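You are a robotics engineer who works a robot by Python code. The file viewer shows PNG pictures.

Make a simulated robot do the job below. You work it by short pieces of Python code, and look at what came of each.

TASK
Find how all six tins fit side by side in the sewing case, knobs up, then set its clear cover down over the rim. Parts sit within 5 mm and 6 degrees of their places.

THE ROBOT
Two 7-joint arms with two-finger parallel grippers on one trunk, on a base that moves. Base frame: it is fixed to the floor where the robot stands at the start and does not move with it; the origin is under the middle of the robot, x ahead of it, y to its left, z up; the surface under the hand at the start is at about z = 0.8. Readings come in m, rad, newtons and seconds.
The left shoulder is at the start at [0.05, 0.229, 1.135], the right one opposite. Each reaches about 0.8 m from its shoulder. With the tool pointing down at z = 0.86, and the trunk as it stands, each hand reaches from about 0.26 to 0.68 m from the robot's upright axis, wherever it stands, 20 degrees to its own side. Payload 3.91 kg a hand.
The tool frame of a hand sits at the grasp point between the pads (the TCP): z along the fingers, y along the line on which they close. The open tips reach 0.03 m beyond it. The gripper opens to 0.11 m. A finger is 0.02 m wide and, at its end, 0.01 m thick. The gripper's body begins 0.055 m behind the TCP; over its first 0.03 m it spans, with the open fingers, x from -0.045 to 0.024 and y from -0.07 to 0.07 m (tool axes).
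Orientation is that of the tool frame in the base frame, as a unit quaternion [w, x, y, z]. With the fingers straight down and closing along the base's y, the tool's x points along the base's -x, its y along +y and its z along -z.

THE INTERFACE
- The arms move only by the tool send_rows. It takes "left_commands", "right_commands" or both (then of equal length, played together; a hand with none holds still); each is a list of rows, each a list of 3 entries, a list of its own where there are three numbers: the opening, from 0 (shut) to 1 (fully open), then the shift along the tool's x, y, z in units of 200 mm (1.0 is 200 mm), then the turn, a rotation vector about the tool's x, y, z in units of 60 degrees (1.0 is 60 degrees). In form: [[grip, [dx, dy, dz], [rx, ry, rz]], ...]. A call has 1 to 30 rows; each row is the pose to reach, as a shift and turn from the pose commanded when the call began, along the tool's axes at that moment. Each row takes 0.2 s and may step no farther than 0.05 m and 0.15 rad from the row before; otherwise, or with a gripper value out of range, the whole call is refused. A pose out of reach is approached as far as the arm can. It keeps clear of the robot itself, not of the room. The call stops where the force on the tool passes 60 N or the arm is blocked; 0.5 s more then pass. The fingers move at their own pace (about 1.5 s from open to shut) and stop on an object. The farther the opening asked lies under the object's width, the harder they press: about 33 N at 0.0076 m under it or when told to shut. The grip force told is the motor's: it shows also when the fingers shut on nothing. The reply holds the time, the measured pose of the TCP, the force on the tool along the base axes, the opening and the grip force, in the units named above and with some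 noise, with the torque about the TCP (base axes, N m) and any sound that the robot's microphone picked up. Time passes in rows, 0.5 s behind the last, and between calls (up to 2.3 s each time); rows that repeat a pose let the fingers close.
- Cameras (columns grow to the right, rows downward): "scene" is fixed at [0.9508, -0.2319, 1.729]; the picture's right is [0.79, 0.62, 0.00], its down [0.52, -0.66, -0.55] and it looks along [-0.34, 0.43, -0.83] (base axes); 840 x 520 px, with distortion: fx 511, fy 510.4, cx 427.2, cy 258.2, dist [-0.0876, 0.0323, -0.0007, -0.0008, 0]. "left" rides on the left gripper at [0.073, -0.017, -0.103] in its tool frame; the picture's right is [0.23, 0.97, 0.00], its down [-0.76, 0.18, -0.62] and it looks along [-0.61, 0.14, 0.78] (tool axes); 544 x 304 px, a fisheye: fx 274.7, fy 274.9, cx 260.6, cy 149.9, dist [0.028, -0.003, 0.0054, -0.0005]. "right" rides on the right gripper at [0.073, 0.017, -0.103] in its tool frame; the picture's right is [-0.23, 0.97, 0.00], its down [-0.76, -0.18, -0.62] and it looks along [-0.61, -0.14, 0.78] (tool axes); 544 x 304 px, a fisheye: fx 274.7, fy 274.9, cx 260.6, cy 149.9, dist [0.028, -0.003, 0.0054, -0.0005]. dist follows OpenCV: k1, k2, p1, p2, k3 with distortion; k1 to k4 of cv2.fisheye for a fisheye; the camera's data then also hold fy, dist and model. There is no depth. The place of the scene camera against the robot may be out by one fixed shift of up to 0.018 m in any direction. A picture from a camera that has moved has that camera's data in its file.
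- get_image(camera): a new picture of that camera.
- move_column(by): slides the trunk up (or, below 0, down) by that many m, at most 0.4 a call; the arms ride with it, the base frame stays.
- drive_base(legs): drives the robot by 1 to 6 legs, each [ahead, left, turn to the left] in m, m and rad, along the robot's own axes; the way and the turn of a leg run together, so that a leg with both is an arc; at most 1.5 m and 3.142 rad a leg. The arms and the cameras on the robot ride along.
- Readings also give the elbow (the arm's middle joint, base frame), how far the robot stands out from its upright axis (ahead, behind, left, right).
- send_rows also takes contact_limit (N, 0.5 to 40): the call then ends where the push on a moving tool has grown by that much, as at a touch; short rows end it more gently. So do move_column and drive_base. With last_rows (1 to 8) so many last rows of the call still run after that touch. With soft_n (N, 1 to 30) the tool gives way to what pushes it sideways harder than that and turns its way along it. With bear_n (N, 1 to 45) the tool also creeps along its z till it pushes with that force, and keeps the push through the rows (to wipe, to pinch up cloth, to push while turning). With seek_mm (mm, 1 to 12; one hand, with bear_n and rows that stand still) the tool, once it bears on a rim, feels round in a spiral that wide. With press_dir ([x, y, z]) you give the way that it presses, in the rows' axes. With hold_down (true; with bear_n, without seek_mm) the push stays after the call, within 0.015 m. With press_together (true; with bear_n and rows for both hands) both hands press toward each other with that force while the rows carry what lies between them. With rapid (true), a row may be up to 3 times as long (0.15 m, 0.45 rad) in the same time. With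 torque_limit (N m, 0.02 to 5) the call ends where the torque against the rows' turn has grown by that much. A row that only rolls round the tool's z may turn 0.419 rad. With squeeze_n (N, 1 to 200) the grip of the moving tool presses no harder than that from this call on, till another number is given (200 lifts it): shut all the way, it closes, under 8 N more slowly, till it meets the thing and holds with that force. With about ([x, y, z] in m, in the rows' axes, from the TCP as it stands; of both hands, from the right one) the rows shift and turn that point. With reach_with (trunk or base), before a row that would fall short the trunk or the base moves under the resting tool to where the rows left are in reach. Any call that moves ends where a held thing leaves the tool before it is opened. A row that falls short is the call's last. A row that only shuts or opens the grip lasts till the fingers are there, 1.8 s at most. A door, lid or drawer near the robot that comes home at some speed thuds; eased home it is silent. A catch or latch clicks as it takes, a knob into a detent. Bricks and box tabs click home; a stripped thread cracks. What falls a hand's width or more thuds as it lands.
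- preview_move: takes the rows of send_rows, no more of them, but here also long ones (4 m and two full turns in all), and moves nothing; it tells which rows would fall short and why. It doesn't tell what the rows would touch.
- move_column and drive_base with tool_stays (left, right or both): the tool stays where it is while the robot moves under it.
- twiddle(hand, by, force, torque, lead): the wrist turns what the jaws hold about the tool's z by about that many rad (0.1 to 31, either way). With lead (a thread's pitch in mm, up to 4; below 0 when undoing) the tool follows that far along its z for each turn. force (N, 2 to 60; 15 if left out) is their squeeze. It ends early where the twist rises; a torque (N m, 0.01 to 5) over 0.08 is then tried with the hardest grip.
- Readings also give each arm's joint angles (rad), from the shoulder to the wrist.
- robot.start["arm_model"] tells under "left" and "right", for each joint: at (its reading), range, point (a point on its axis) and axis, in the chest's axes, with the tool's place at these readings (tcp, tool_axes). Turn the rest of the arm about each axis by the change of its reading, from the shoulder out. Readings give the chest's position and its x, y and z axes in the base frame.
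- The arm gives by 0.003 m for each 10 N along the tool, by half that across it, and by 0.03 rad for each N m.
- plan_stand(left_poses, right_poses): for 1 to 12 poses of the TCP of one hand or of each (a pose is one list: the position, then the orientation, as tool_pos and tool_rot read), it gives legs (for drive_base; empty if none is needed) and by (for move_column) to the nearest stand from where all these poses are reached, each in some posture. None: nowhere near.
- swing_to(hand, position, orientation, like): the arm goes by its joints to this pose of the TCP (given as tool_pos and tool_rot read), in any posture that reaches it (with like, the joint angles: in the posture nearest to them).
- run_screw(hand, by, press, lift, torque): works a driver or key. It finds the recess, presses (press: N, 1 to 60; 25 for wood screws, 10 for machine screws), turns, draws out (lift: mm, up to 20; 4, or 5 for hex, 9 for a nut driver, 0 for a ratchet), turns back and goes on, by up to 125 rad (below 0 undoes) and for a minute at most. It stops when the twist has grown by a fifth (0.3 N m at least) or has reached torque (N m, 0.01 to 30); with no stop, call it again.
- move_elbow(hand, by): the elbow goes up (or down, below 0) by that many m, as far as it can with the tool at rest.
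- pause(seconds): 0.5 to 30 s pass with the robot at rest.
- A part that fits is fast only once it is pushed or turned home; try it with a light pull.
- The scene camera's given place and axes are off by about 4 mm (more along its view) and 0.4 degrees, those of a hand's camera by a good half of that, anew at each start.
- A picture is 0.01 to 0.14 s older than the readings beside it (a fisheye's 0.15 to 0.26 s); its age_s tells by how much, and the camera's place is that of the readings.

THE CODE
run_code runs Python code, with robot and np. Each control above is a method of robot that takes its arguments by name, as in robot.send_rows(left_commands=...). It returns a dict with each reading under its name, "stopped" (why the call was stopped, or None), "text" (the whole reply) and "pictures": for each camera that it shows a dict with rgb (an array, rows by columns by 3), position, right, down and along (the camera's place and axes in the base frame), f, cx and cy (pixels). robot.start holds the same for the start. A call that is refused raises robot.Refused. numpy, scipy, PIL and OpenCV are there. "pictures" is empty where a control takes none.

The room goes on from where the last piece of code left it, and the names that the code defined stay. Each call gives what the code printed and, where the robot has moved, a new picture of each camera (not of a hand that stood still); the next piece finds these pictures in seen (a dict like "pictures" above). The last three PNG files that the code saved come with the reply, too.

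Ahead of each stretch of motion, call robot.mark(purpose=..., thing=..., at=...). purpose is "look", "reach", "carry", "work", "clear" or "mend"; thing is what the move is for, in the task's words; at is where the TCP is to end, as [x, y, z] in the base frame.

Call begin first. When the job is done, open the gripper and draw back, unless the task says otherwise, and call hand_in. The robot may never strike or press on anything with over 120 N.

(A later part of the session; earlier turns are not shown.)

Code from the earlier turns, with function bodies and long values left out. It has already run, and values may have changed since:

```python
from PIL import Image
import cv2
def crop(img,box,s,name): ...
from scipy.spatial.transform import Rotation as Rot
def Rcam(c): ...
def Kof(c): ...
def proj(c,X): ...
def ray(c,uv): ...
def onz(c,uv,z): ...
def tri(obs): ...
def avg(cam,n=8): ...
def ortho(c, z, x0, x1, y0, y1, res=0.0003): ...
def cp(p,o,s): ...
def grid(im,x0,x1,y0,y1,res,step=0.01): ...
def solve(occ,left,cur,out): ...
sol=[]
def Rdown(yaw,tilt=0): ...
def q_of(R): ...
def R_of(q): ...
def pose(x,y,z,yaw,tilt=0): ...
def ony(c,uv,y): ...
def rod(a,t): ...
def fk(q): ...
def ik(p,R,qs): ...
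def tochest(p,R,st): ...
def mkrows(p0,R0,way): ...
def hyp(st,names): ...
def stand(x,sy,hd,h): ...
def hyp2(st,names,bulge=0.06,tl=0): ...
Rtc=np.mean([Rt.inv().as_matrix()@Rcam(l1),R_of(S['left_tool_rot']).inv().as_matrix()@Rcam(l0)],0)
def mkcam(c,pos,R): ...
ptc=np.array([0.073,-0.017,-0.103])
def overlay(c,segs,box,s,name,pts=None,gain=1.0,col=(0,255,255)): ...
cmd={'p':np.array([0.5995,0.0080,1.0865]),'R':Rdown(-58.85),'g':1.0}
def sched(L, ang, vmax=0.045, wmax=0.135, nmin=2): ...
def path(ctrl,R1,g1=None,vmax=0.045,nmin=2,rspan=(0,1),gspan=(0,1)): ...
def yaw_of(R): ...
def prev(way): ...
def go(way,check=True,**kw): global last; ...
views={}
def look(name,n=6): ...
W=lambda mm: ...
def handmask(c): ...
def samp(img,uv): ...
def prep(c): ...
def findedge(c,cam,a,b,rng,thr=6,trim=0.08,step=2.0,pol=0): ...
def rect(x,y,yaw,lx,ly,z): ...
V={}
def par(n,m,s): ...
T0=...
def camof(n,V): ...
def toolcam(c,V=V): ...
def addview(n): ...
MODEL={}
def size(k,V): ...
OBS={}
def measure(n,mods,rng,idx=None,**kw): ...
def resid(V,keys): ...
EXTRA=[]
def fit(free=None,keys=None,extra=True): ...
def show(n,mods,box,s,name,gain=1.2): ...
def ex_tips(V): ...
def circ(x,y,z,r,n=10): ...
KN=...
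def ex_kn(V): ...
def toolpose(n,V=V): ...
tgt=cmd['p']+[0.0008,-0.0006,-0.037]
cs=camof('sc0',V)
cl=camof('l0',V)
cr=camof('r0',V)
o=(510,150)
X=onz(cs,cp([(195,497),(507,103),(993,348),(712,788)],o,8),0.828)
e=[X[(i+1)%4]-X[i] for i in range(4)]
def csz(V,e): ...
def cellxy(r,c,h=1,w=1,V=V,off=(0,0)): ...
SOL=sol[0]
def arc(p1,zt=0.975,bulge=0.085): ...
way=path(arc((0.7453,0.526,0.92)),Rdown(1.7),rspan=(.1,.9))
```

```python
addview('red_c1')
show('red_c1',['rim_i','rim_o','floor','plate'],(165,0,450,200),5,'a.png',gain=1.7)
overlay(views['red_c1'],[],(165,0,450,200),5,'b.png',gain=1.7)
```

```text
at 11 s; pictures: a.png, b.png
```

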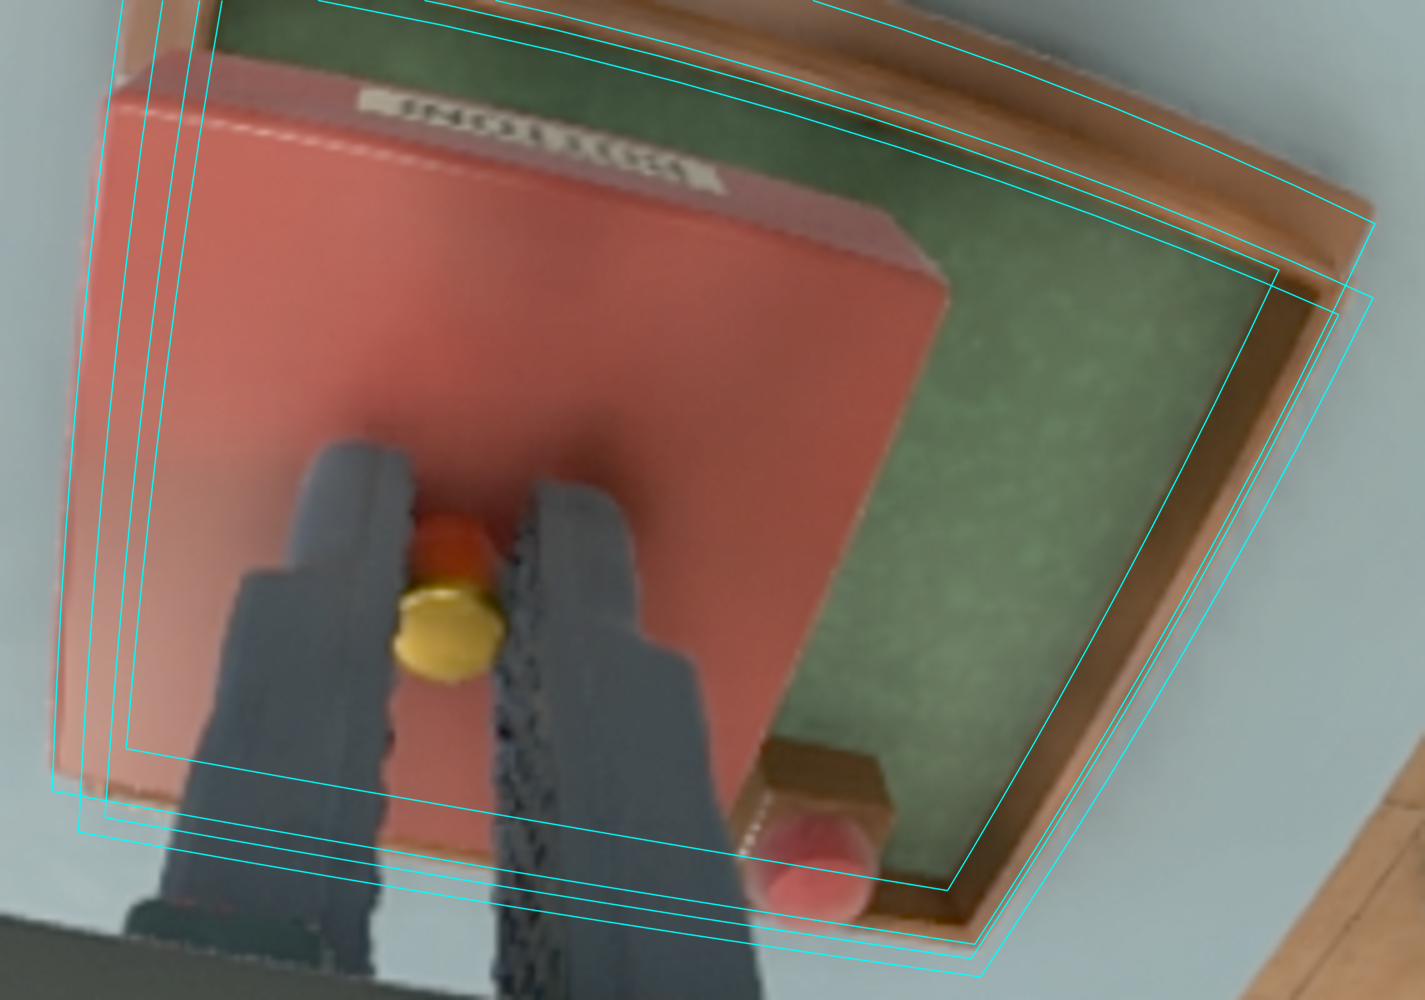

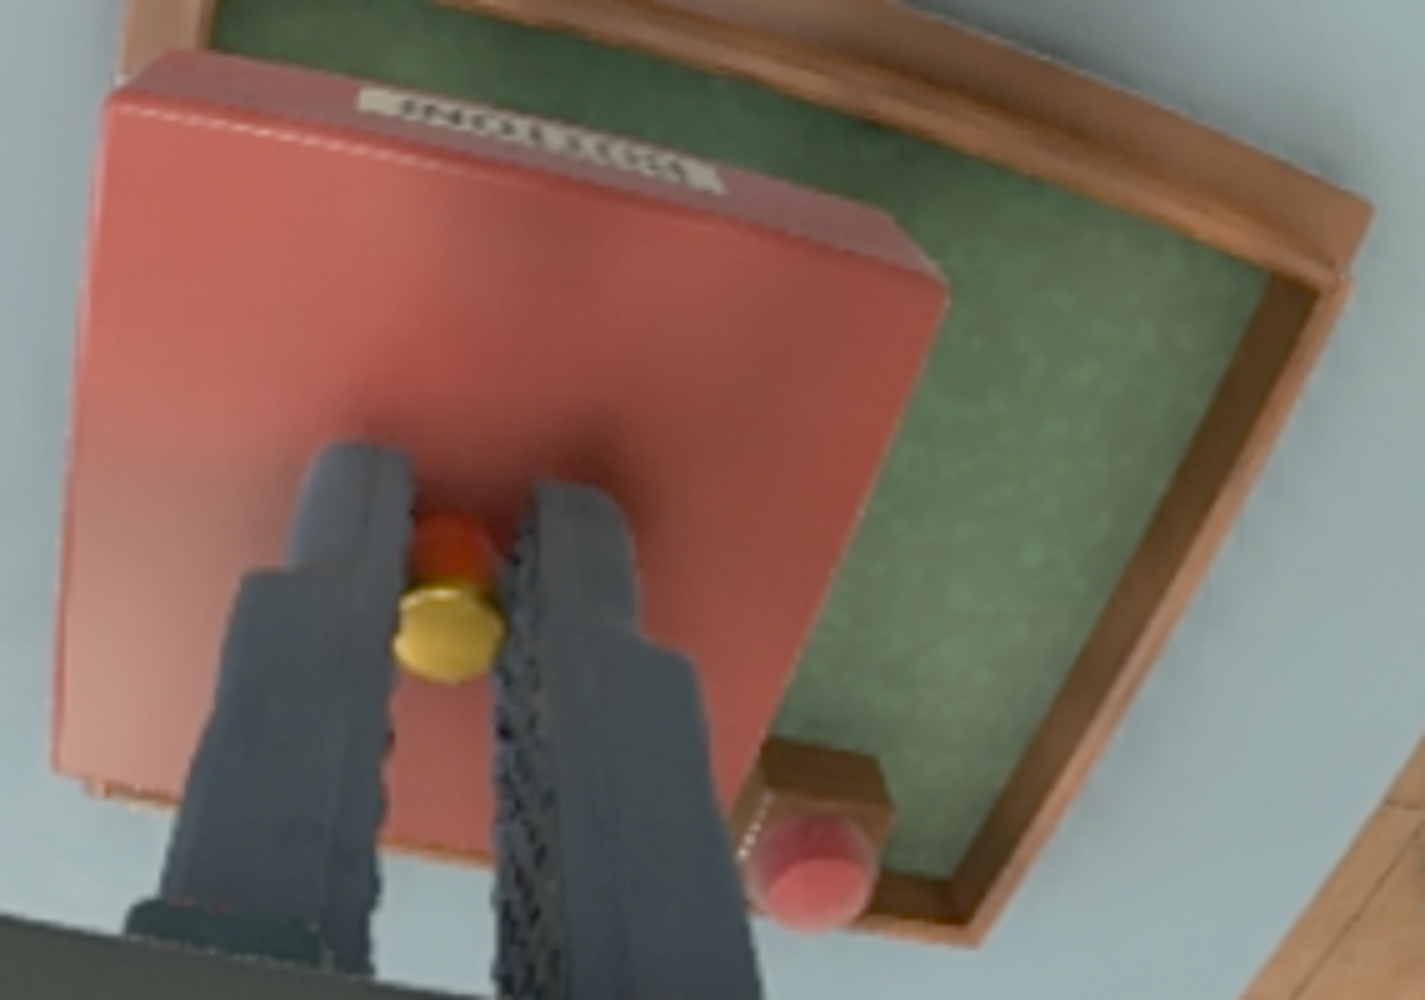

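```python
o=(165,0)
PTS=[('red_c1','plate',1,cp((1373,209),o,5)),('red_c1','rim_o',1,cp((1353,280),o,5)),('red_c1','rim_i',1,cp((1319,291),o,5)),('red_c1','rim_i',2,cp((965,925),o,5)),('red_c1','rim_o',2,cp((979,946),o,5)),('red_c1','floor',2,cp((950,880),o,5)),('red_c1','rim_o',3,cp((84,793),o,5))]
o=(510,150)
PTS+=[('sc0','rim_o',i,cp(p,o,8)) for i,p in enumerate([(195,497),(507,103),(993,348),(712,788)])]
PTS+=[('sc0','plate',i,cp(p,o,8)) for i,p in enumerate([(125,543),(480,103),(1030,383),(708,868)])]
PTS+=[('l0','rim_o',0,cp((283,257),(290,160),10)),('l0','plate',0,cp((240,130),(290,160),10)),('r0','plate',0,cp((448,203),(484,85),9)),('r0','rim_o',3,cp((312,803),(484,85),9))]
par('zpl',.808,.004)
MODEL['plate']=lambda V: rect(*V['case'],*csz(V,V['tw'][0]+V['lip'][0]),V['zpl'][0])
def ex_pts(V):
    cams={n:camof(n,V) for n in {p[0] for p in PTS}}
    return np.concatenate([(proj(cams[n],MODEL[m](V)[i][0])[0]-u)/0.6 for n,m,i,u in PTS])
EXTRA.append(ex_pts)
KN.append(('red_g','pur',cp((975,553),(170,0),4)))
# held tin: pose in a frame that is the tool turned upright (x ahead, y left, z up)
FL=Rot.from_euler('y',180,degrees=True)
def heldpose(k,n,V):
    p,R=toolpose(n,V); R=R*FL.inv(); h=V['h_'+k]
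    return p+R.apply(h[:3]),R*Rot.from_euler('xyz',h[3:],degrees=True)
def heldsegs(k,n,V):
    p,R=heldpose(k,n,V); s=size(k,V)
    return [(p+R.apply(a),p+R.apply(b)) for a,b in rect(0,0,0,*s,0)+rect(0,0,0,s[0]-.001,s[1]-.001,-V['htin'][0])]
par('htin',.0255,.002)
def addheld(k,n,yaw=0):
    if 'h_'+k not in V: par('h_'+k,[0,0,-.0335,0,0,yaw],[.002,.0004,.003,.4,.4,3])
    MODEL['held@'+n]=lambda V: heldsegs(k,n,V)
def maskadd(n,segs,d=5):
    c=views[n]; prep(c); m=np.zeros_like(c['mask'])
    uv=proj(camof(n,V),np.concatenate([np.linspace(a,b,8) for a,b in segs]))
    cv2.fillConvexPoly(m,cv2.convexHull(np.round(uv).astype(np.int32)),1)
    c['mask']=c['mask']|cv2.dilate(m,np.ones((d,d),np.uint8))
def maskreset(n): prep(views[n]); views[n]['mask']=handmask(views[n])
addheld('red','red_c1')
HK=[('red_c1','red',cp((449,634),(165,0),5))]
def ex_hk(V):
    o=[]
    for n,k,u in HK:
        p,R=heldpose(k,n,V); o.append((proj(camof(n,V),p+R.apply([0,0,V['knob'][1]]))[0]-u)/0.4)
    return np.concatenate(o)
EXTRA.append(ex_hk)
PTS+=[('red_c1','held@red_c1',i,cp(p,(165,0),5)) for i,p in [(0,(105,98)),(1,(950,292)),(3,(53,770)),(4,(172,48)),(5,(886,210))]]
sd=fit()
for rng in (1.5,1.2):
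    n='red_c1'; maskreset(n); measure(n,['held@'+n],rng,idx=[1,3,4]); maskadd(n,MODEL['held@'+n](V),7)
    measure(n,['rim_i'],rng,idx=[0,1,3]); measure(n,['rim_o'],rng,idx=[1]); measure(n,['floor'],rng,idx=[1],thr=3); measure(n,['plate'],rng,idx=[0,3])
    sd=fit()
for k in V:
    if not k.startswith('v_') or k=='v_red_c1': print(k,V[k].round(4),sd[k].round(4))
print(ex_pts(V).round(1))
show(n,['rim_i','rim_o','floor','plate','held@'+n],(165,0,450,200),5,'a.png',gain=1.7)
p,R=heldpose('red',n,V); print(p,R.as_euler('xyz',degrees=True),cellxy(*SOL['red']),toolpose(n)[0])
```

```text
m_left [ 0.0026 -0.001  -0.0003  0.0007  0.0021 -0.0026] [0.0002 0.0005 0.0009 0.0015 0.0014 0.0011]
m_right [-0.0017  0.0009  0.0024  0.004   0.002  -0.0011] [0.0009 0.0011 0.0012 0.0023 0.002  0.0015]
m_scene [ 0.0013 -0.0022  0.0089 -0.007  -0.0031 -0.005 ] [0.0027 0.0034 0.0038 0.0032 0.0026 0.0016]
f_left [0.0018] [0.0019]
f_right [0.0022] [0.0026]
f_scene [0.0033] [0.0035]
cell [0.0299] [0.0001]
gap [0.0019] [0.0002]
ztop [0.8322] [0.001]
red [ 0.5896 -0.0689 -9.1767] [0.0005 0.0004 0.161 ]
pur [ 0.5906  0.0249 -9.0476] [0.0005 0.0004 0.1998]
yel [ 0.688  -0.0859 -9.2864] [0.0006 0.0005 0.2198]
teal [ 7.0600e-01  2.2000e-03 -8.7391e+00] [0.0006 0.0005 0.2489]
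org [ 8.02300e-01 -6.40000e-03 -2.04139e+01] [8.000e-04 6.000e-04 6.361e-01]
pink [ 0.7649 -0.0979 -9.2116] [0.0007 0.0006 0.3518]
tipg [0.0099 0.0011 0.0293] [0.0001 0.0002 0.0008]
knob [0.0055 0.0163] [0.001  0.0002]
case [0.7721 0.571  1.6173] [0.0008 0.0008 0.116 ]
clr [-0.0001] [0.0007]
tw [0.0051] [0.0002]
zrim [0.8263] [0.0011]
zfl [0.8106] [0.0012]
lip [0.011] [0.0002]
v_red_c1 [ 0.001   0.0001  0.0008 -0.0001 -0.0005  0.0002] [0.0006 0.0006 0.0006 0.001  0.001  0.001 ]
zpl [0.8085] [0.0012]
htin [0.0284] [0.0007]
h_red [ 2.000e-03 -1.000e-04 -3.140e-02  7.640e-02  6.296e-01  1.809e-01] [4.000e-04 1.000e-04 9.000e-04 2.553e-01 2.563e-01 1.547e-01]
[ 0.9 -0.9  1.4 -1.7  1.1  0.2  0.5  1.2 -0.9  0.6 -0.4 -0.6  0.9  1.7
 -0.4  0.4  0.4 -0.1  0.6  0.4 -1.  -1.1  0.8  0.2  0.1  0.6 -0.9  0.1
 -0.1 -0.1  0.6 -2.3 -0.2  0.1  0.4 -0.3 -0.4  0.1  0.1 -1.3  1.6 -0.6
 -0.5  1.2 -0.9 -0.2 -1.5  0.8]
[0.74847508 0.52540479 0.88956579] [0.17023629 0.66654406 1.8679971 ] [0.74351664 0.5253303 ] [0.74645263 0.52538666 0.92096155]
at 11 s; pictures: a.png
```

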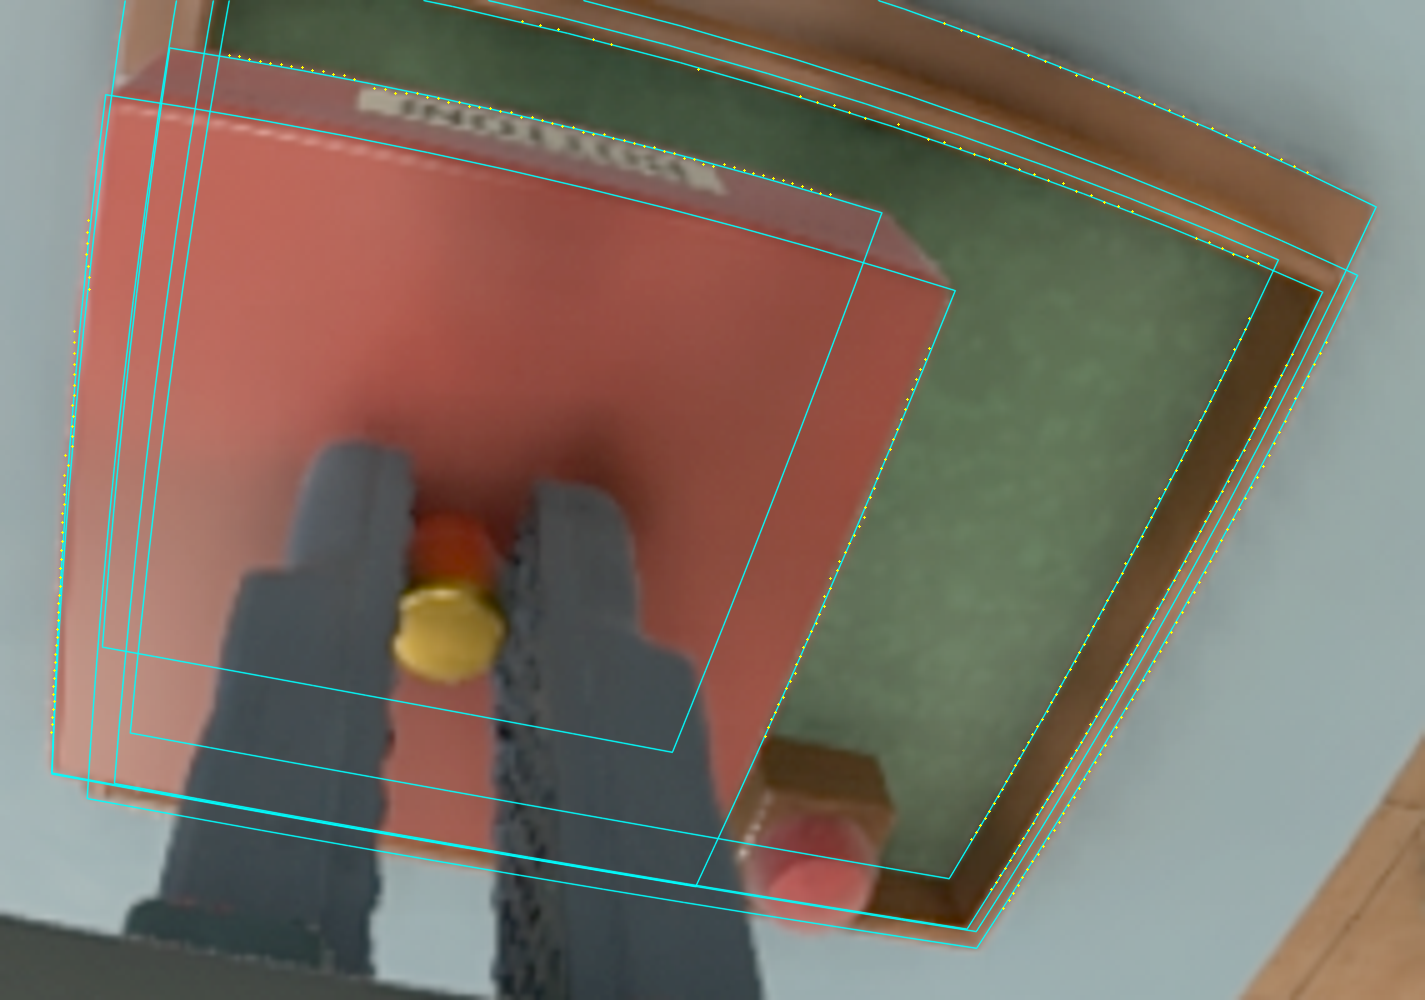

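```python
def tile(items,name,cols=2):
    ims=[]
    for c,segs,box,s,g in items:
        overlay(c,segs,box,s,'/tmp/t.bmp',gain=g); ims.append(np.array(Image.open('/tmp/t.bmp')))
    H=max(i.shape[0] for i in ims); Wd=max(i.shape[1] for i in ims); rows=(len(ims)+cols-1)//cols
    out=np.zeros((H*rows,Wd*cols,3),np.uint8)
    for j,i in enumerate(ims): out[j//cols*H:j//cols*H+i.shape[0],j%cols*Wd:j%cols*Wd+i.shape[1]]=i
    Image.fromarray(out).save(name)
A,B=views['red_g'],views['red_c1']
tile([(A,[],(178,0,228,35),12,1.4),(B,[],(178,0,228,35),12,1.6),(A,[],(315,30,365,65),12,1.4),(B,[],(315,30,365,65),12,1.6),(A,[],(165,135,215,170),12,1.4),(B,[],(165,135,215,170),12,1.6)],'a.png')
sc2=avg('scene',8); views['sc2']=sc2
overlay(camof('sc2',V),MODEL['held@red_c1'](V),(520,165,620,245),10,'b.png',gain=1.5)
```

```text
at 11 s; pictures: a.png, b.png
```

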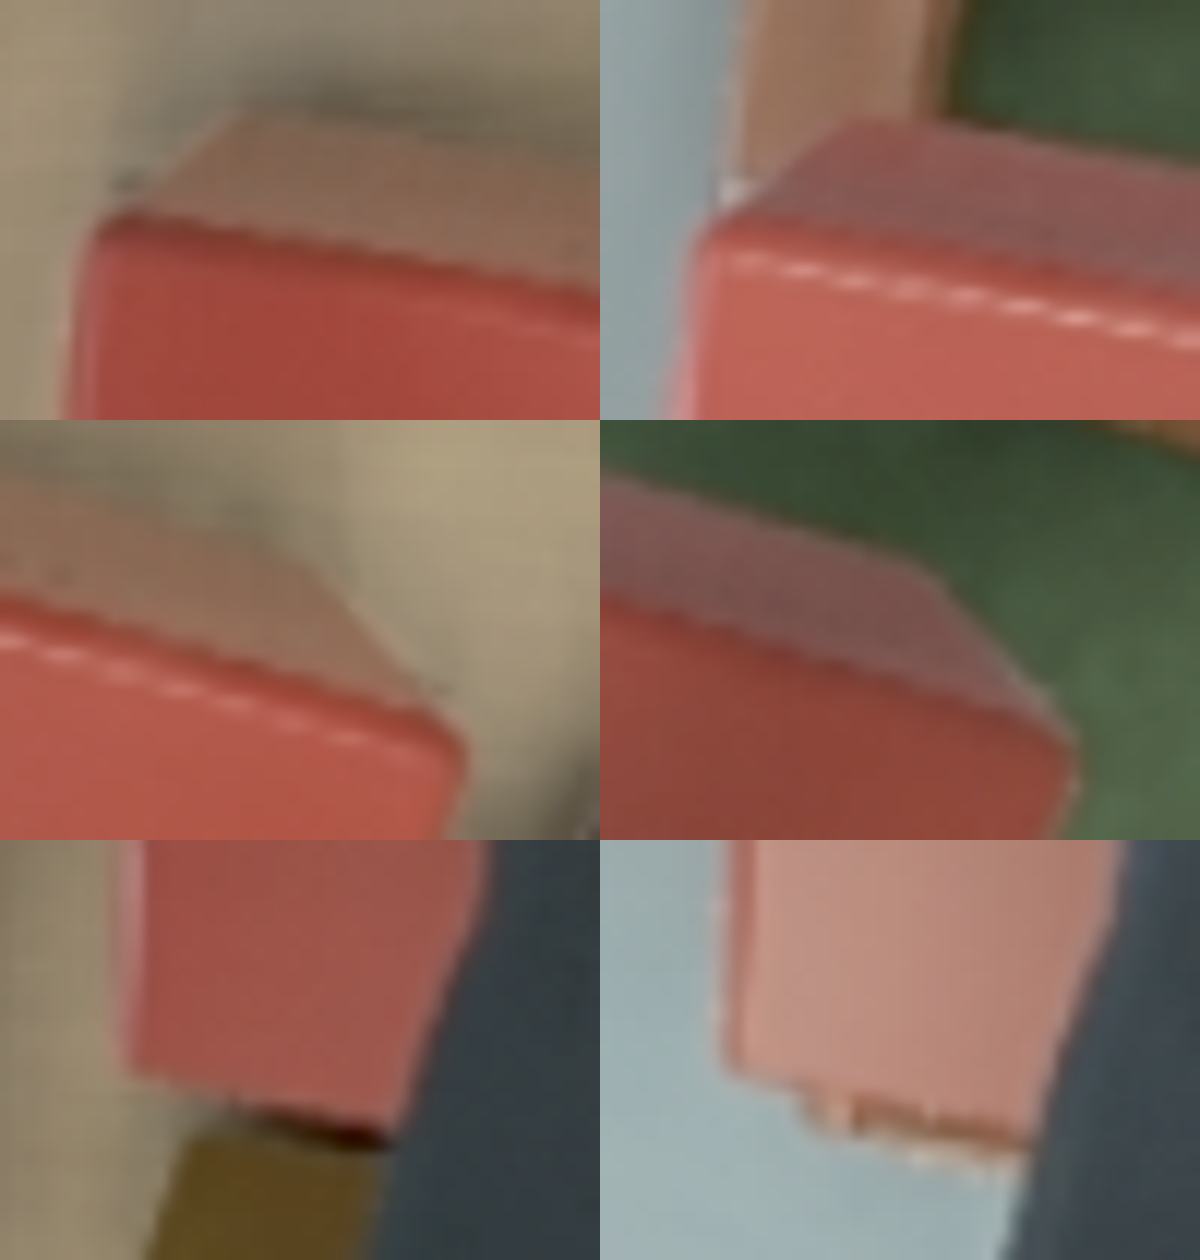

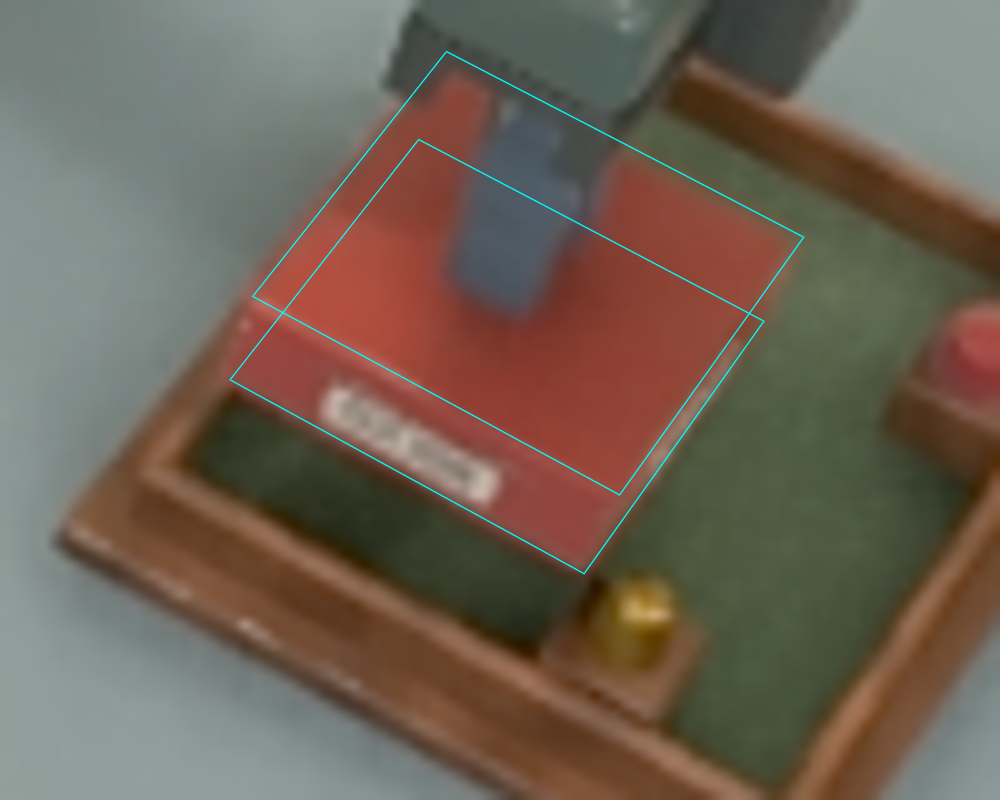

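```python
par('dbot',0,.001); par('k_left',[0,0,0],[.7,.7,.003])
def intr(d,c,kind,V):
    f=1+V['f_'+kind][0]; d['f']=c['f']*f; d['fy']=c['fy']*f
    if kind=='left':
        k=V['k_left']; d['cx']=c['cx']+k[0]; d['cy']=c['cy']+k[1]; d['dist']=np.array(c['dist'])+[k[2],0,0,0]
    return d
def camof(n,V):
    c=views[n]; kind='scene' if c['model']!='fisheye' else c.get('hand','left')
    m=V['m_'+kind]; R=Rcam(c); p=c['position']+R@m[:3]; R=R@Rot.from_rotvec(m[3:]).as_matrix()
    if 'v_'+n in V:
        v=V['v_'+n]; p=p+v[:3]; R=Rot.from_rotvec(v[3:]).as_matrix()@R
    return intr(mkcam(c,p,R),c,kind,V)
def toolcam(c,V=V):
    m=V['m_left']; return intr(mkcam(c,ptc+Rtc@m[:3],Rtc@Rot.from_rotvec(m[3:]).as_matrix()),c,'left',V)
def heldsegs(k,n,V):
    p,R=heldpose(k,n,V); s=np.array(size(k,V)); M=R.as_matrix()
    return [(p+M@a,p+M@b) for a,b in rect(0,0,0,*s,0)+rect(0,0,0,*(s+V['dbot'][0]),-V['htin'][0])]
def boxsegs(x,k,z,V):
    s=np.array(size(k,V)); return rect(*x,*s,z)+rect(*x,*(s+V['dbot'][0]),z-V['htin'][0])
for k in T0: MODEL[k]=(lambda V,k=k: boxsegs(V[k],k,V['ztop'][0],V))
def manual(n,m,i,pts):
    a,b=MODEL[m](V)[i]; t=np.linspace(0,1,400); uv=proj(camof(n,V),a+(b-a)*t[:,None]); pts=np.array(pts,float)
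    j=[min(398,np.linalg.norm(uv-p,axis=1).argmin()) for p in pts]; j=np.array(j); d=uv[j+1]-uv[j]; d/=np.linalg.norm(d,axis=1)[:,None]
    OBS[(n,m,i)]=(t[j],pts,np.c_[-d[:,1],d[:,0]])
n='red_c1'
manual(n,'floor',3,[(207.1,4.5)]*4); manual(n,'rim_i',3,[(205.0,4.5)]*3); manual(n,'plate',3,[(189.2,7.9)]*4)
manual(n,'held@'+n,2,[cp((190,245),(165,135),12),cp((320,277),(165,135),12),cp((330,674),(170,0),4),cp((330,674),(170,0),4)])
PTS[:]=[p for p in PTS if not (p[1].startswith('held') and p[2] in(0,1,3))]
PTS+=[('red_g','pur',4,cp((800,214),(170,0),4)),('red_g','pur',7,cp((669,506),(170,0),4)),('red_g','teal',4,cp((658,644),(170,0),4)),('red_g','teal',5,cp((775,662),(170,0),4))]
for rng in (1.8,1.2):
    measure('sc2',['held@'+n],rng,idx=[6,7]); measure('sc2',['held@'+n],rng,idx=[0,1])
    for i,sel in((0,lambda t:t<.6),(1,lambda t:t>.6)):
        k=('sc2','held@'+n,i); t,u,nr=OBS[k]; s=sel(t); OBS[k]=(t[s],u[s],nr[s])
    measure('red_g',['pur'],rng,idx=[1,2,7]); OBS.pop(('red_g','pur',3),None); measure('red_h',['pur'],rng,idx=[7]); measure('red_g',['teal'],rng,idx=[4,0]);measure('red_h',['teal'],rng,idx=[4,0])
    measure('sc0',['rim_o'],1.2,idx=[1]); measure('sc0',['plate'],1.2,idx=[0]); 
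    sd=fit()
def report(names):
    for k in names: print(k,np.array2string(V[k],precision=4,suppress_small=True),np.array2string(sd[k],precision=4,suppress_small=True) if k in sd else '')
report([k for k in V if not k.startswith('v_') or k=='v_red_c1'])
print(ex_pts(V).round(1),ex_hk(V))
show(n,['rim_i','rim_o','floor','plate','held@'+n],(165,0,450,200),5,'a.png',gain=1.7)
show('sc2',['rim_o','plate','held@'+n],(520,165,620,245),10,'b.png',gain=1.5)
p,R=heldpose('red',n,V); print(p,R.as_euler('xyz',degrees=True),cellxy(*SOL['red']),toolpose(n)[0])
```

```text
m_left [ 0.0027 -0.0011 -0.      0.0004  0.002  -0.0022] [0.0002 0.0005 0.0008 0.0021 0.0022 0.0011]
m_right [-0.002   0.001   0.0021  0.0037  0.0014 -0.0006] [0.0008 0.0011 0.0012 0.0023 0.002  0.0015]
m_scene [ 0.0006 -0.0016  0.007  -0.0063 -0.0024 -0.005 ] [0.0026 0.003  0.0036 0.0029 0.0024 0.0014]
f_left [0.0016] [0.0021]
f_right [0.002] [0.0026]
f_scene [0.0037] [0.0035]
cell [0.0299] [0.0001]
gap [0.002] [0.0002]
ztop [0.8322] [0.001]
red [ 0.5896 -0.0692 -9.2026] [0.0005 0.0004 0.159 ]
pur [ 0.5905  0.0246 -9.2319] [0.0005 0.0004 0.1723]
yel [ 0.6881 -0.0864 -9.3141] [0.0006 0.0005 0.2188]
teal [ 0.7063  0.0018 -8.7253] [0.0006 0.0004 0.2142]
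org [  0.8025  -0.0068 -20.4261] [0.0007 0.0005 0.6347]
pink [ 0.765  -0.0985 -9.2302] [0.0007 0.0005 0.3509]
tipg [0.0099 0.001  0.0293] [0.0001 0.0002 0.0008]
knob [0.0055 0.0165] [0.001  0.0002]
case [0.7721 0.5704 1.6583] [0.0008 0.0008 0.1107]
clr [-0.] [0.0006]
tw [0.0049] [0.0002]
zrim [0.8266] [0.0011]
zfl [0.8109] [0.0011]
lip [0.0112] [0.0003]
v_red_c1 [ 0.0008  0.      0.0007 -0.     -0.0007  0.0001] [0.0006 0.0006 0.0006 0.001  0.0009 0.001 ]
zpl [0.8094] [0.0012]
htin [0.027] [0.0002]
h_red [ 0.0019 -0.     -0.0317 -0.0922  0.2929  0.0608] [0.0004 0.0001 0.0009 0.2388 0.2438 0.1705]
dbot [-0.0007] [0.0002]
k_left [ 0.1158 -0.0419 -0.0016] [0.5938 0.5491 0.0018]
[ 1.3 -0.7  0.8 -1.7  1.1 -0.   0.4  1.7 -1.3  0.8 -0.6 -0.1  0.2  2.2
 -0.8  0.7 -0.2  0.4 -0.2  0.7 -1.6 -0.9  0.3  0.3 -0.5  0.7 -1.5  0.1
 -0.5 -0.1  0.4 -2.2 -0.5  0.4  0.4 -0.1 -0.4 -0.1 -1.9 -0.5 -0.1  1.3
 -1.7 -0.4  0.4 -0.7  0.2 -1.   0.5  0.2] [-0.34461518 -1.52790408]
[0.74822102 0.52539957 0.88921598] [0.0022479  0.31821917 1.74053606] [0.74352633 0.5246552 ] [0.7462952  0.5253209  0.92087894]
at 11 s; pictures: a.png, b.png
```

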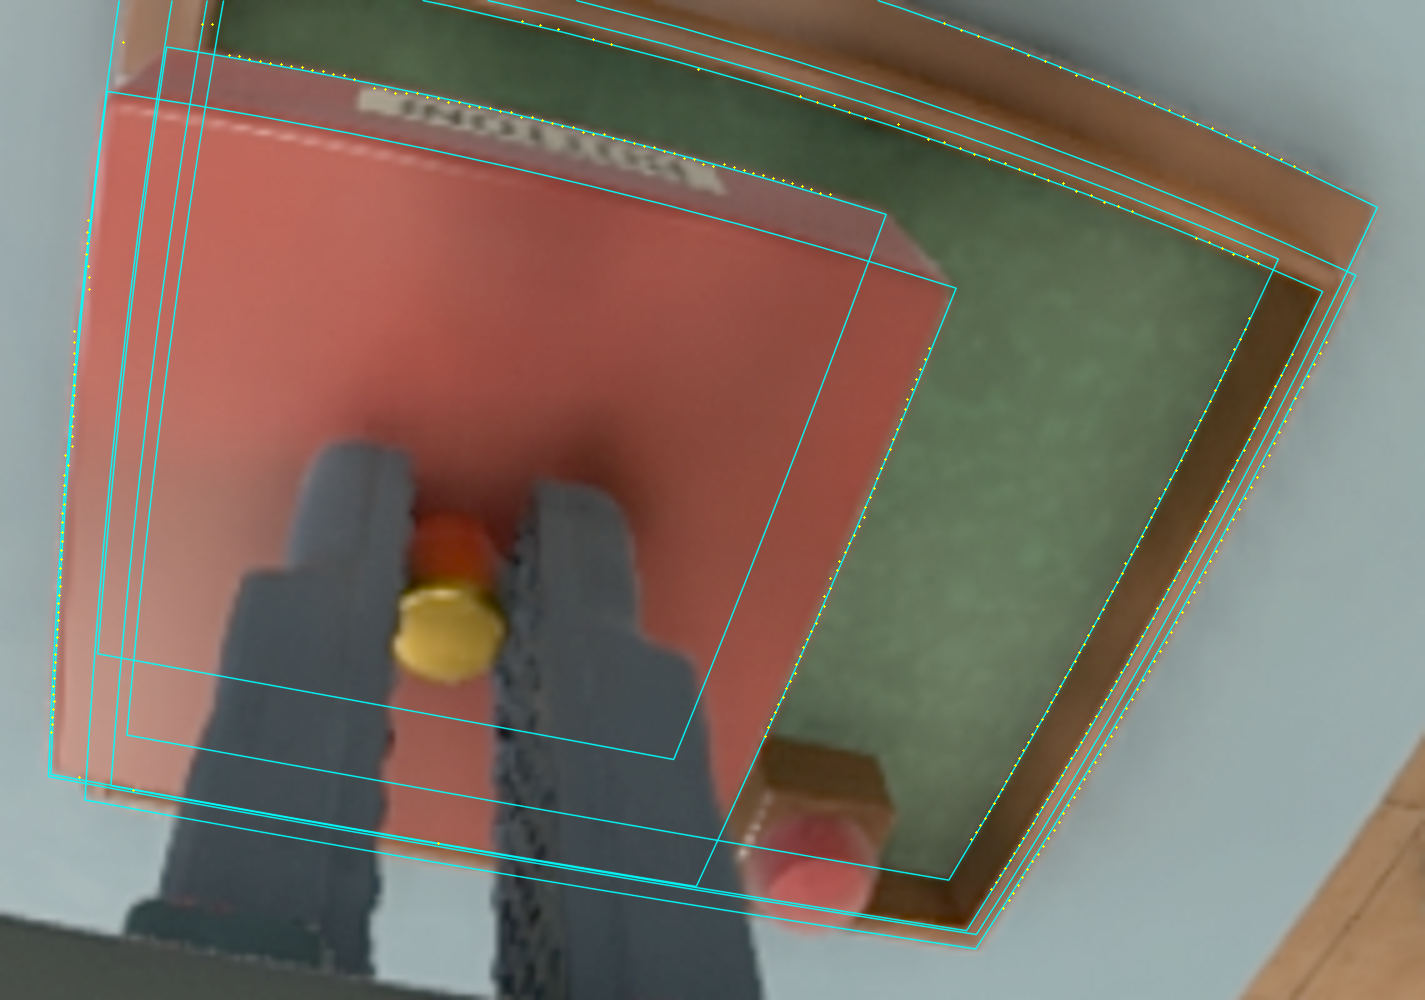

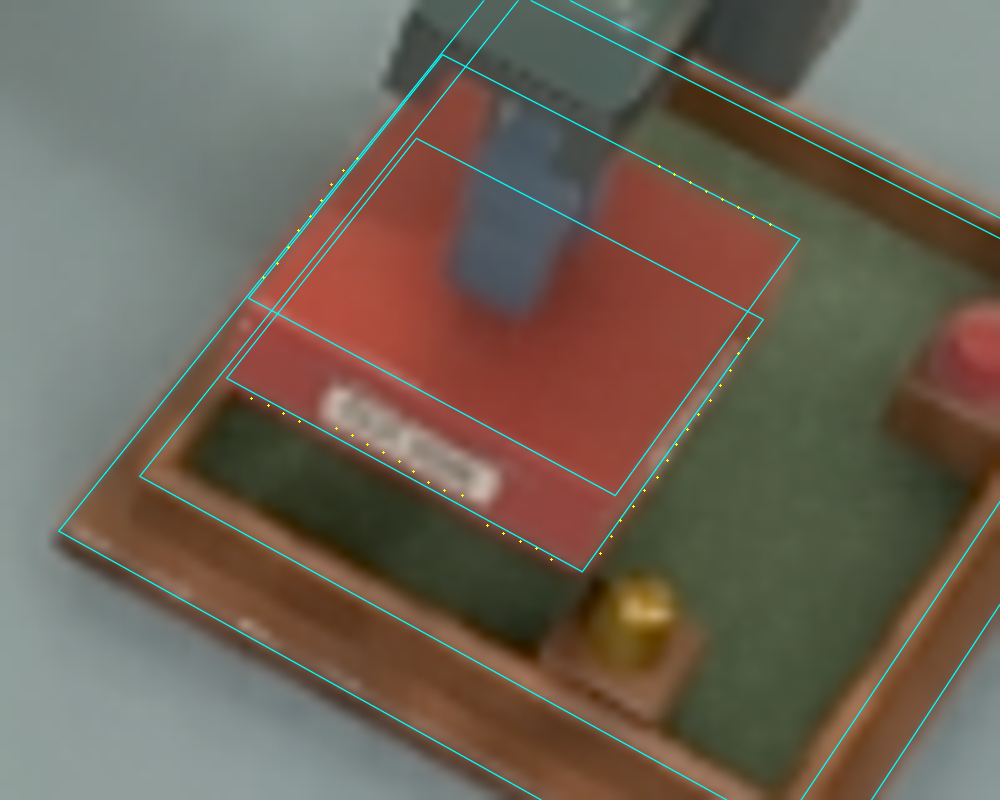

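```python
tgt=cmd['p']+[-0.0046,-0.0008,-0.030]
r=go(path([tgt],cmd['R'],nmin=3)); c=look('red_c2'); n='red_c2'; addview(n); addheld('red',n)
views['sc3']=avg('scene',6)
show(n,['rim_i','rim_o','floor','plate','held@'+n],(165,0,480,220),4,'a.png',gain=1.7)
overlay(views[n],[],(165,0,480,220),4,'b.png',gain=1.7)
```

```text
3 rows t 12.2 stopped None pos [0.7402, 0.5237, 0.8916] err mm [-0.5 -1.5  1.6] rot err deg [ 0.11  0.   -0.32]
   F [-0.2, -0.3, -1.2] T [0.05, -0.01, 0.0] w 0.0115 gf 33.1 q [-0.979, 0.763, 1.405, 1.58, 1.145, -1.82, 0.237] chest [0.122, 0.2272, 1.1359]
   > left joints allow a turn about the tool's z of: [3.142, -2.793]
at 12 s; pictures: scene, left, a.png, b.png
```

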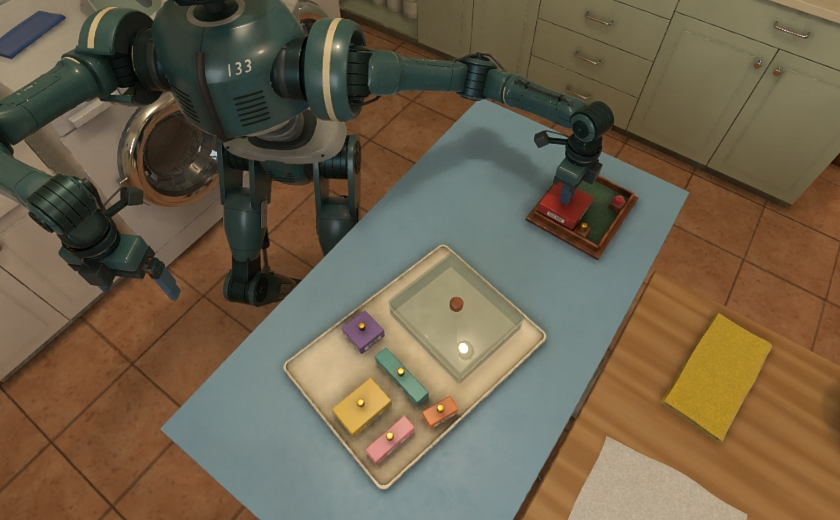

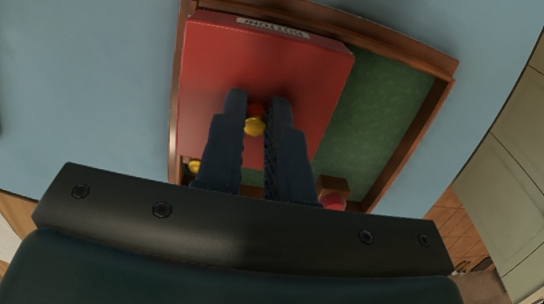

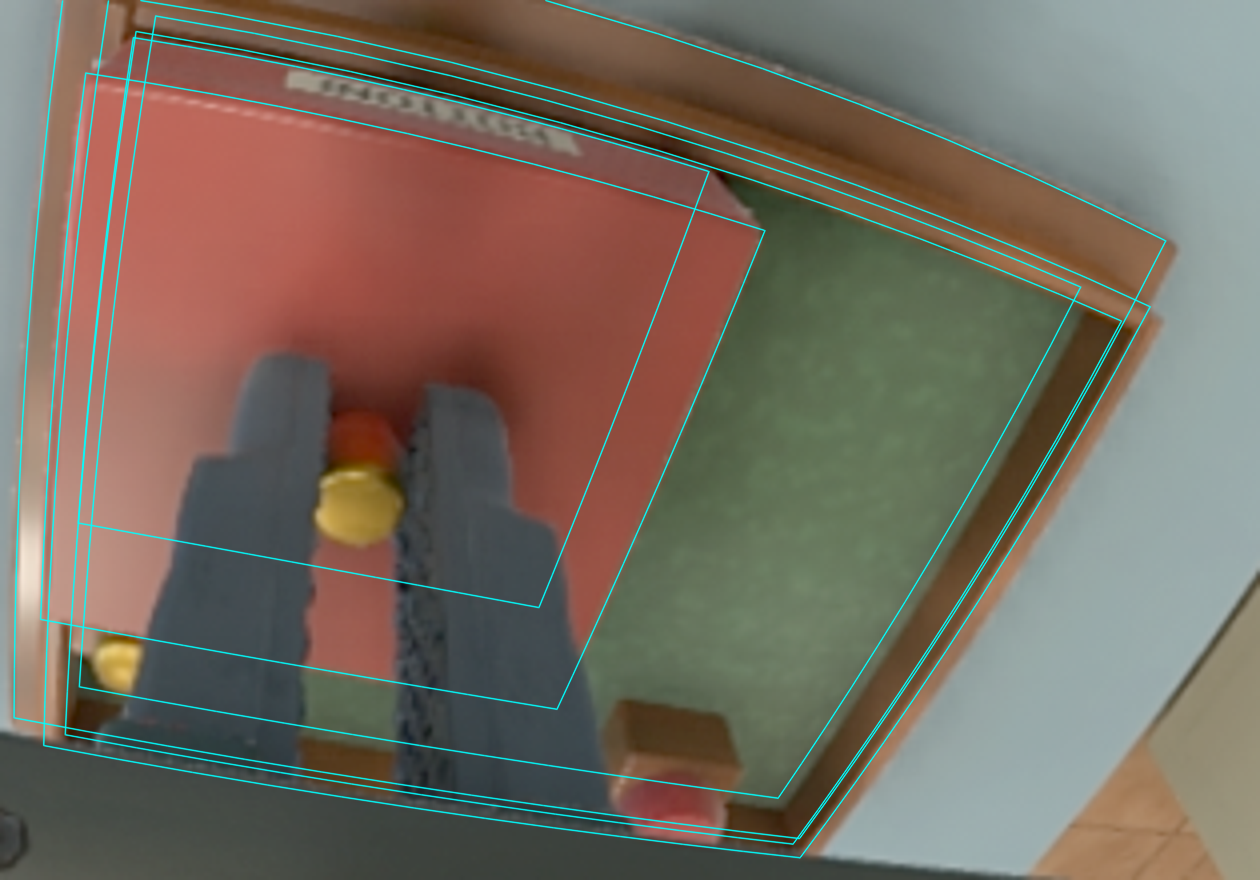

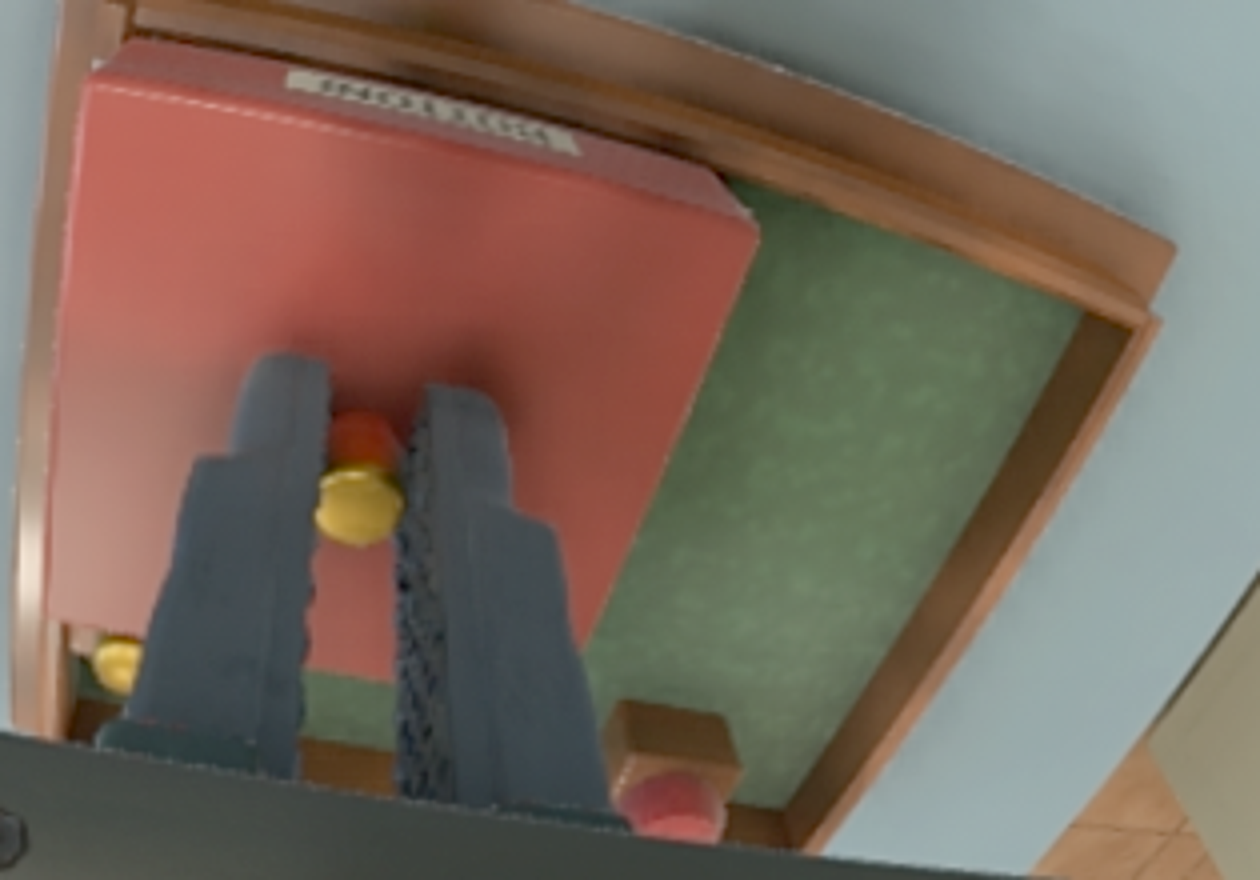

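```python
for m in ['red_h','red_g','red_c1','red_c2']:
    c=views[m]; Rt=Rcam(c)@Rtc.T; f=fk(c['q']); Rz=Rot.from_euler('z',-1.0286)
    print(m,'cam-cmd',((c['position']-Rt@ptc-c['cmd'][0])*1000).round(1),'read-cmd',((c['read'][0]-c['cmd'][0])*1000).round(1),'fk-cmd',((Rz.apply(f[0])+c['chest']-c['cmd'][0])*1000).round(1),
      'rot cam',np.degrees((Rot.from_matrix(Rt)*c['cmd'][1].inv()).as_rotvec()).round(2),'rot read',np.degrees((c['read'][1]*c['cmd'][1].inv()).as_rotvec()).round(2))
```

```text
red_h cam-cmd [ 1.1 -0.4  2. ] read-cmd [ 0.9 -0.3 -0.7] fk-cmd [ 1.4 -0.2  2.1] rot cam [ 0.31  0.06 -0.19] rot read [ 0.24  0.1  -0.34]
red_g cam-cmd [-1.3 -0.3 -0.8] read-cmd [-1.5  0.6  0.9] fk-cmd [-1.2  2.   0.8] rot cam [-0.19 -0.19 -0.16] rot read [-0.13 -0.22 -0.22]
red_c1 cam-cmd [ 0.1 -0.7  0.1] read-cmd [-0.2  0.1 -1. ] fk-cmd [0.6 0.5 1.5] rot cam [ 0.1   0.07 -0.02] rot read [ 0.11  0.   -0.32]
red_c2 cam-cmd [-0.6 -1.   1.7] read-cmd [-0.5 -1.5  1.6] fk-cmd [-0.1 -0.5  1.8] rot cam [ 0.1   0.06 -0.  ] rot read [ 0.11  0.   -0.32]
at 12 s; pictures: none, as the robot has not moved
```

```python
n='red_c2'; o=(165,0)
PTS+=[(n,'plate',1,cp((1177,247),o,4)),(n,'rim_o',1,cp((1162,320),o,4)),(n,'rim_i',1,cp((1131,330),o,4)),(n,'floor',2,cp((783,810),o,4))]
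par('fkoff',[0,0,0],[.003]*3)
def fkpos(c): return Rot.from_euler('z',-1.0286).apply(fk(c['q'])[0])+c['chest']
FKV=['red_c1','red_c2']
def ex_fk(V):
    o=[]
    for m in FKV:
        c=views[m]
        if 'fkp' not in c: c['fkp']=fkpos(c)
        o.append((toolpose(m,V)[0]-c['fkp']-V['fkoff'])/0.0005)
    return np.concatenate(o)
EXTRA.append(ex_fk)
loc=['case','clr','tw','zrim','zfl','lip','zpl','v_red_c1','v_red_c2','fkoff','m_scene']
sd=fit(loc)
def keep(k,sel):
    if k in OBS:
        t,u,nr=OBS[k]; s=sel(t)
        if s.sum()>=2: OBS[k]=(t[s],u[s],nr[s])
        else: OBS.pop(k)
for rng in (1.8,1.2):
    maskreset(n); maskadd(n,MODEL['held@'+n](V),5)
    measure(n,['rim_i'],rng,idx=[0,1,3],trim=.03); measure(n,['rim_o'],rng,idx=[1]); measure(n,['floor'],rng,idx=[1,2],thr=3,trim=.02); measure(n,['plate'],rng,idx=[0,3])
    keep((n,'floor',2),lambda t:(t<.12)|(t>.4)); keep((n,'rim_i',0),lambda t:t>.53)
    sd=fit()
report(['m_left','k_left','f_left','cell','gap','htin','dbot','h_red','ztop']+loc)
print({k[1:]:round(float(np.median(r)),2) for k,r in resid(V,[k for k in OBS if k[0]==n]).items()})
show(n,['rim_i','rim_o','floor','plate','held@'+n],(165,0,480,220),4,'a.png',gain=1.7)
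def status(k,n):
    p,R=heldpose(k,n,V); b=p+R.apply([0,0,-V['htin'][0]]); e=R.as_euler('xyz',degrees=True)
    d=Rot.from_euler('z',-V['case'][2],degrees=True).apply(np.r_[b[:2]-cellxy(*SOL[k]),0])
    dy=(e[2]-V['case'][2]+45)%90-45
    print(k,'bottom off (case axes, mm)',(d[:2]*1000).round(2),'yaw off',round(dy,2),'up',R.apply([0,0,1]).round(4),'over rim',round((b[2]-V['zrim'][0])*1000,1),'over floor',round((b[2]-V['zfl'][0])*1000,1))
    return d,dy,b[2]-V['zfl'][0]
status('red',n)
overlay(views[n],[],(180,0,260,40),14,'b.png',gain=1.9)
```

```text
m_left [ 0.0026 -0.0011  0.0003  0.001   0.0023 -0.0025] [0.0002 0.0005 0.0008 0.002  0.0021 0.001 ]
k_left [ 0.0105 -0.012  -0.002 ] [0.5894 0.5415 0.0017]
f_left [0.0007] [0.002]
cell [0.0299] [0.0001]
gap [0.0019] [0.0002]
htin [0.0271] [0.0002]
dbot [-0.0007] [0.0002]
h_red [ 0.002  -0.     -0.0318 -0.099   0.3289  0.0829] [0.0004 0.0001 0.0009 0.2388 0.243  0.1689]
ztop [0.8322] [0.001]
case [0.7717 0.5706 1.5697] [0.0007 0.0006 0.0924]
clr [-0.0001] [0.0006]
tw [0.005] [0.0002]
zrim [0.8282] [0.001]
zfl [0.8123] [0.0011]
lip [0.0113] [0.0002]
zpl [0.8102] [0.0011]
v_red_c1 [ 0.0005  0.0003  0.0017  0.0008 -0.0009 -0.0002] [0.0005 0.0005 0.0005 0.0009 0.0009 0.0009]
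v_red_c2 [ 0.0002 -0.0005 -0.0016 -0.0012  0.0007  0.0004] [0.0005 0.0005 0.0005 0.0009 0.0009 0.0009]
fkoff [-0.0001 -0.001  -0.0007] [0.0006 0.0006 0.0006]
m_scene [ 0.0002 -0.0006  0.0068 -0.0049 -0.0021 -0.0058] [0.0025 0.003  0.0036 0.0029 0.0023 0.0013]
{('rim_i', 0): 0.05, ('rim_i', 1): 0.01, ('rim_i', 3): 0.5, ('rim_o', 1): 0.41, ('floor', 1): -0.08, ('floor', 2): 0.19, ('plate', 0): 0.23, ('plate', 3): -0.24}
red bottom off (case axes, mm) [-1.19 -1.33] yaw off 0.23 up [0.0074 0.0015 1.    ] over rim 2.9 over floor 18.7
at 12 s; pictures: a.png, b.png
```

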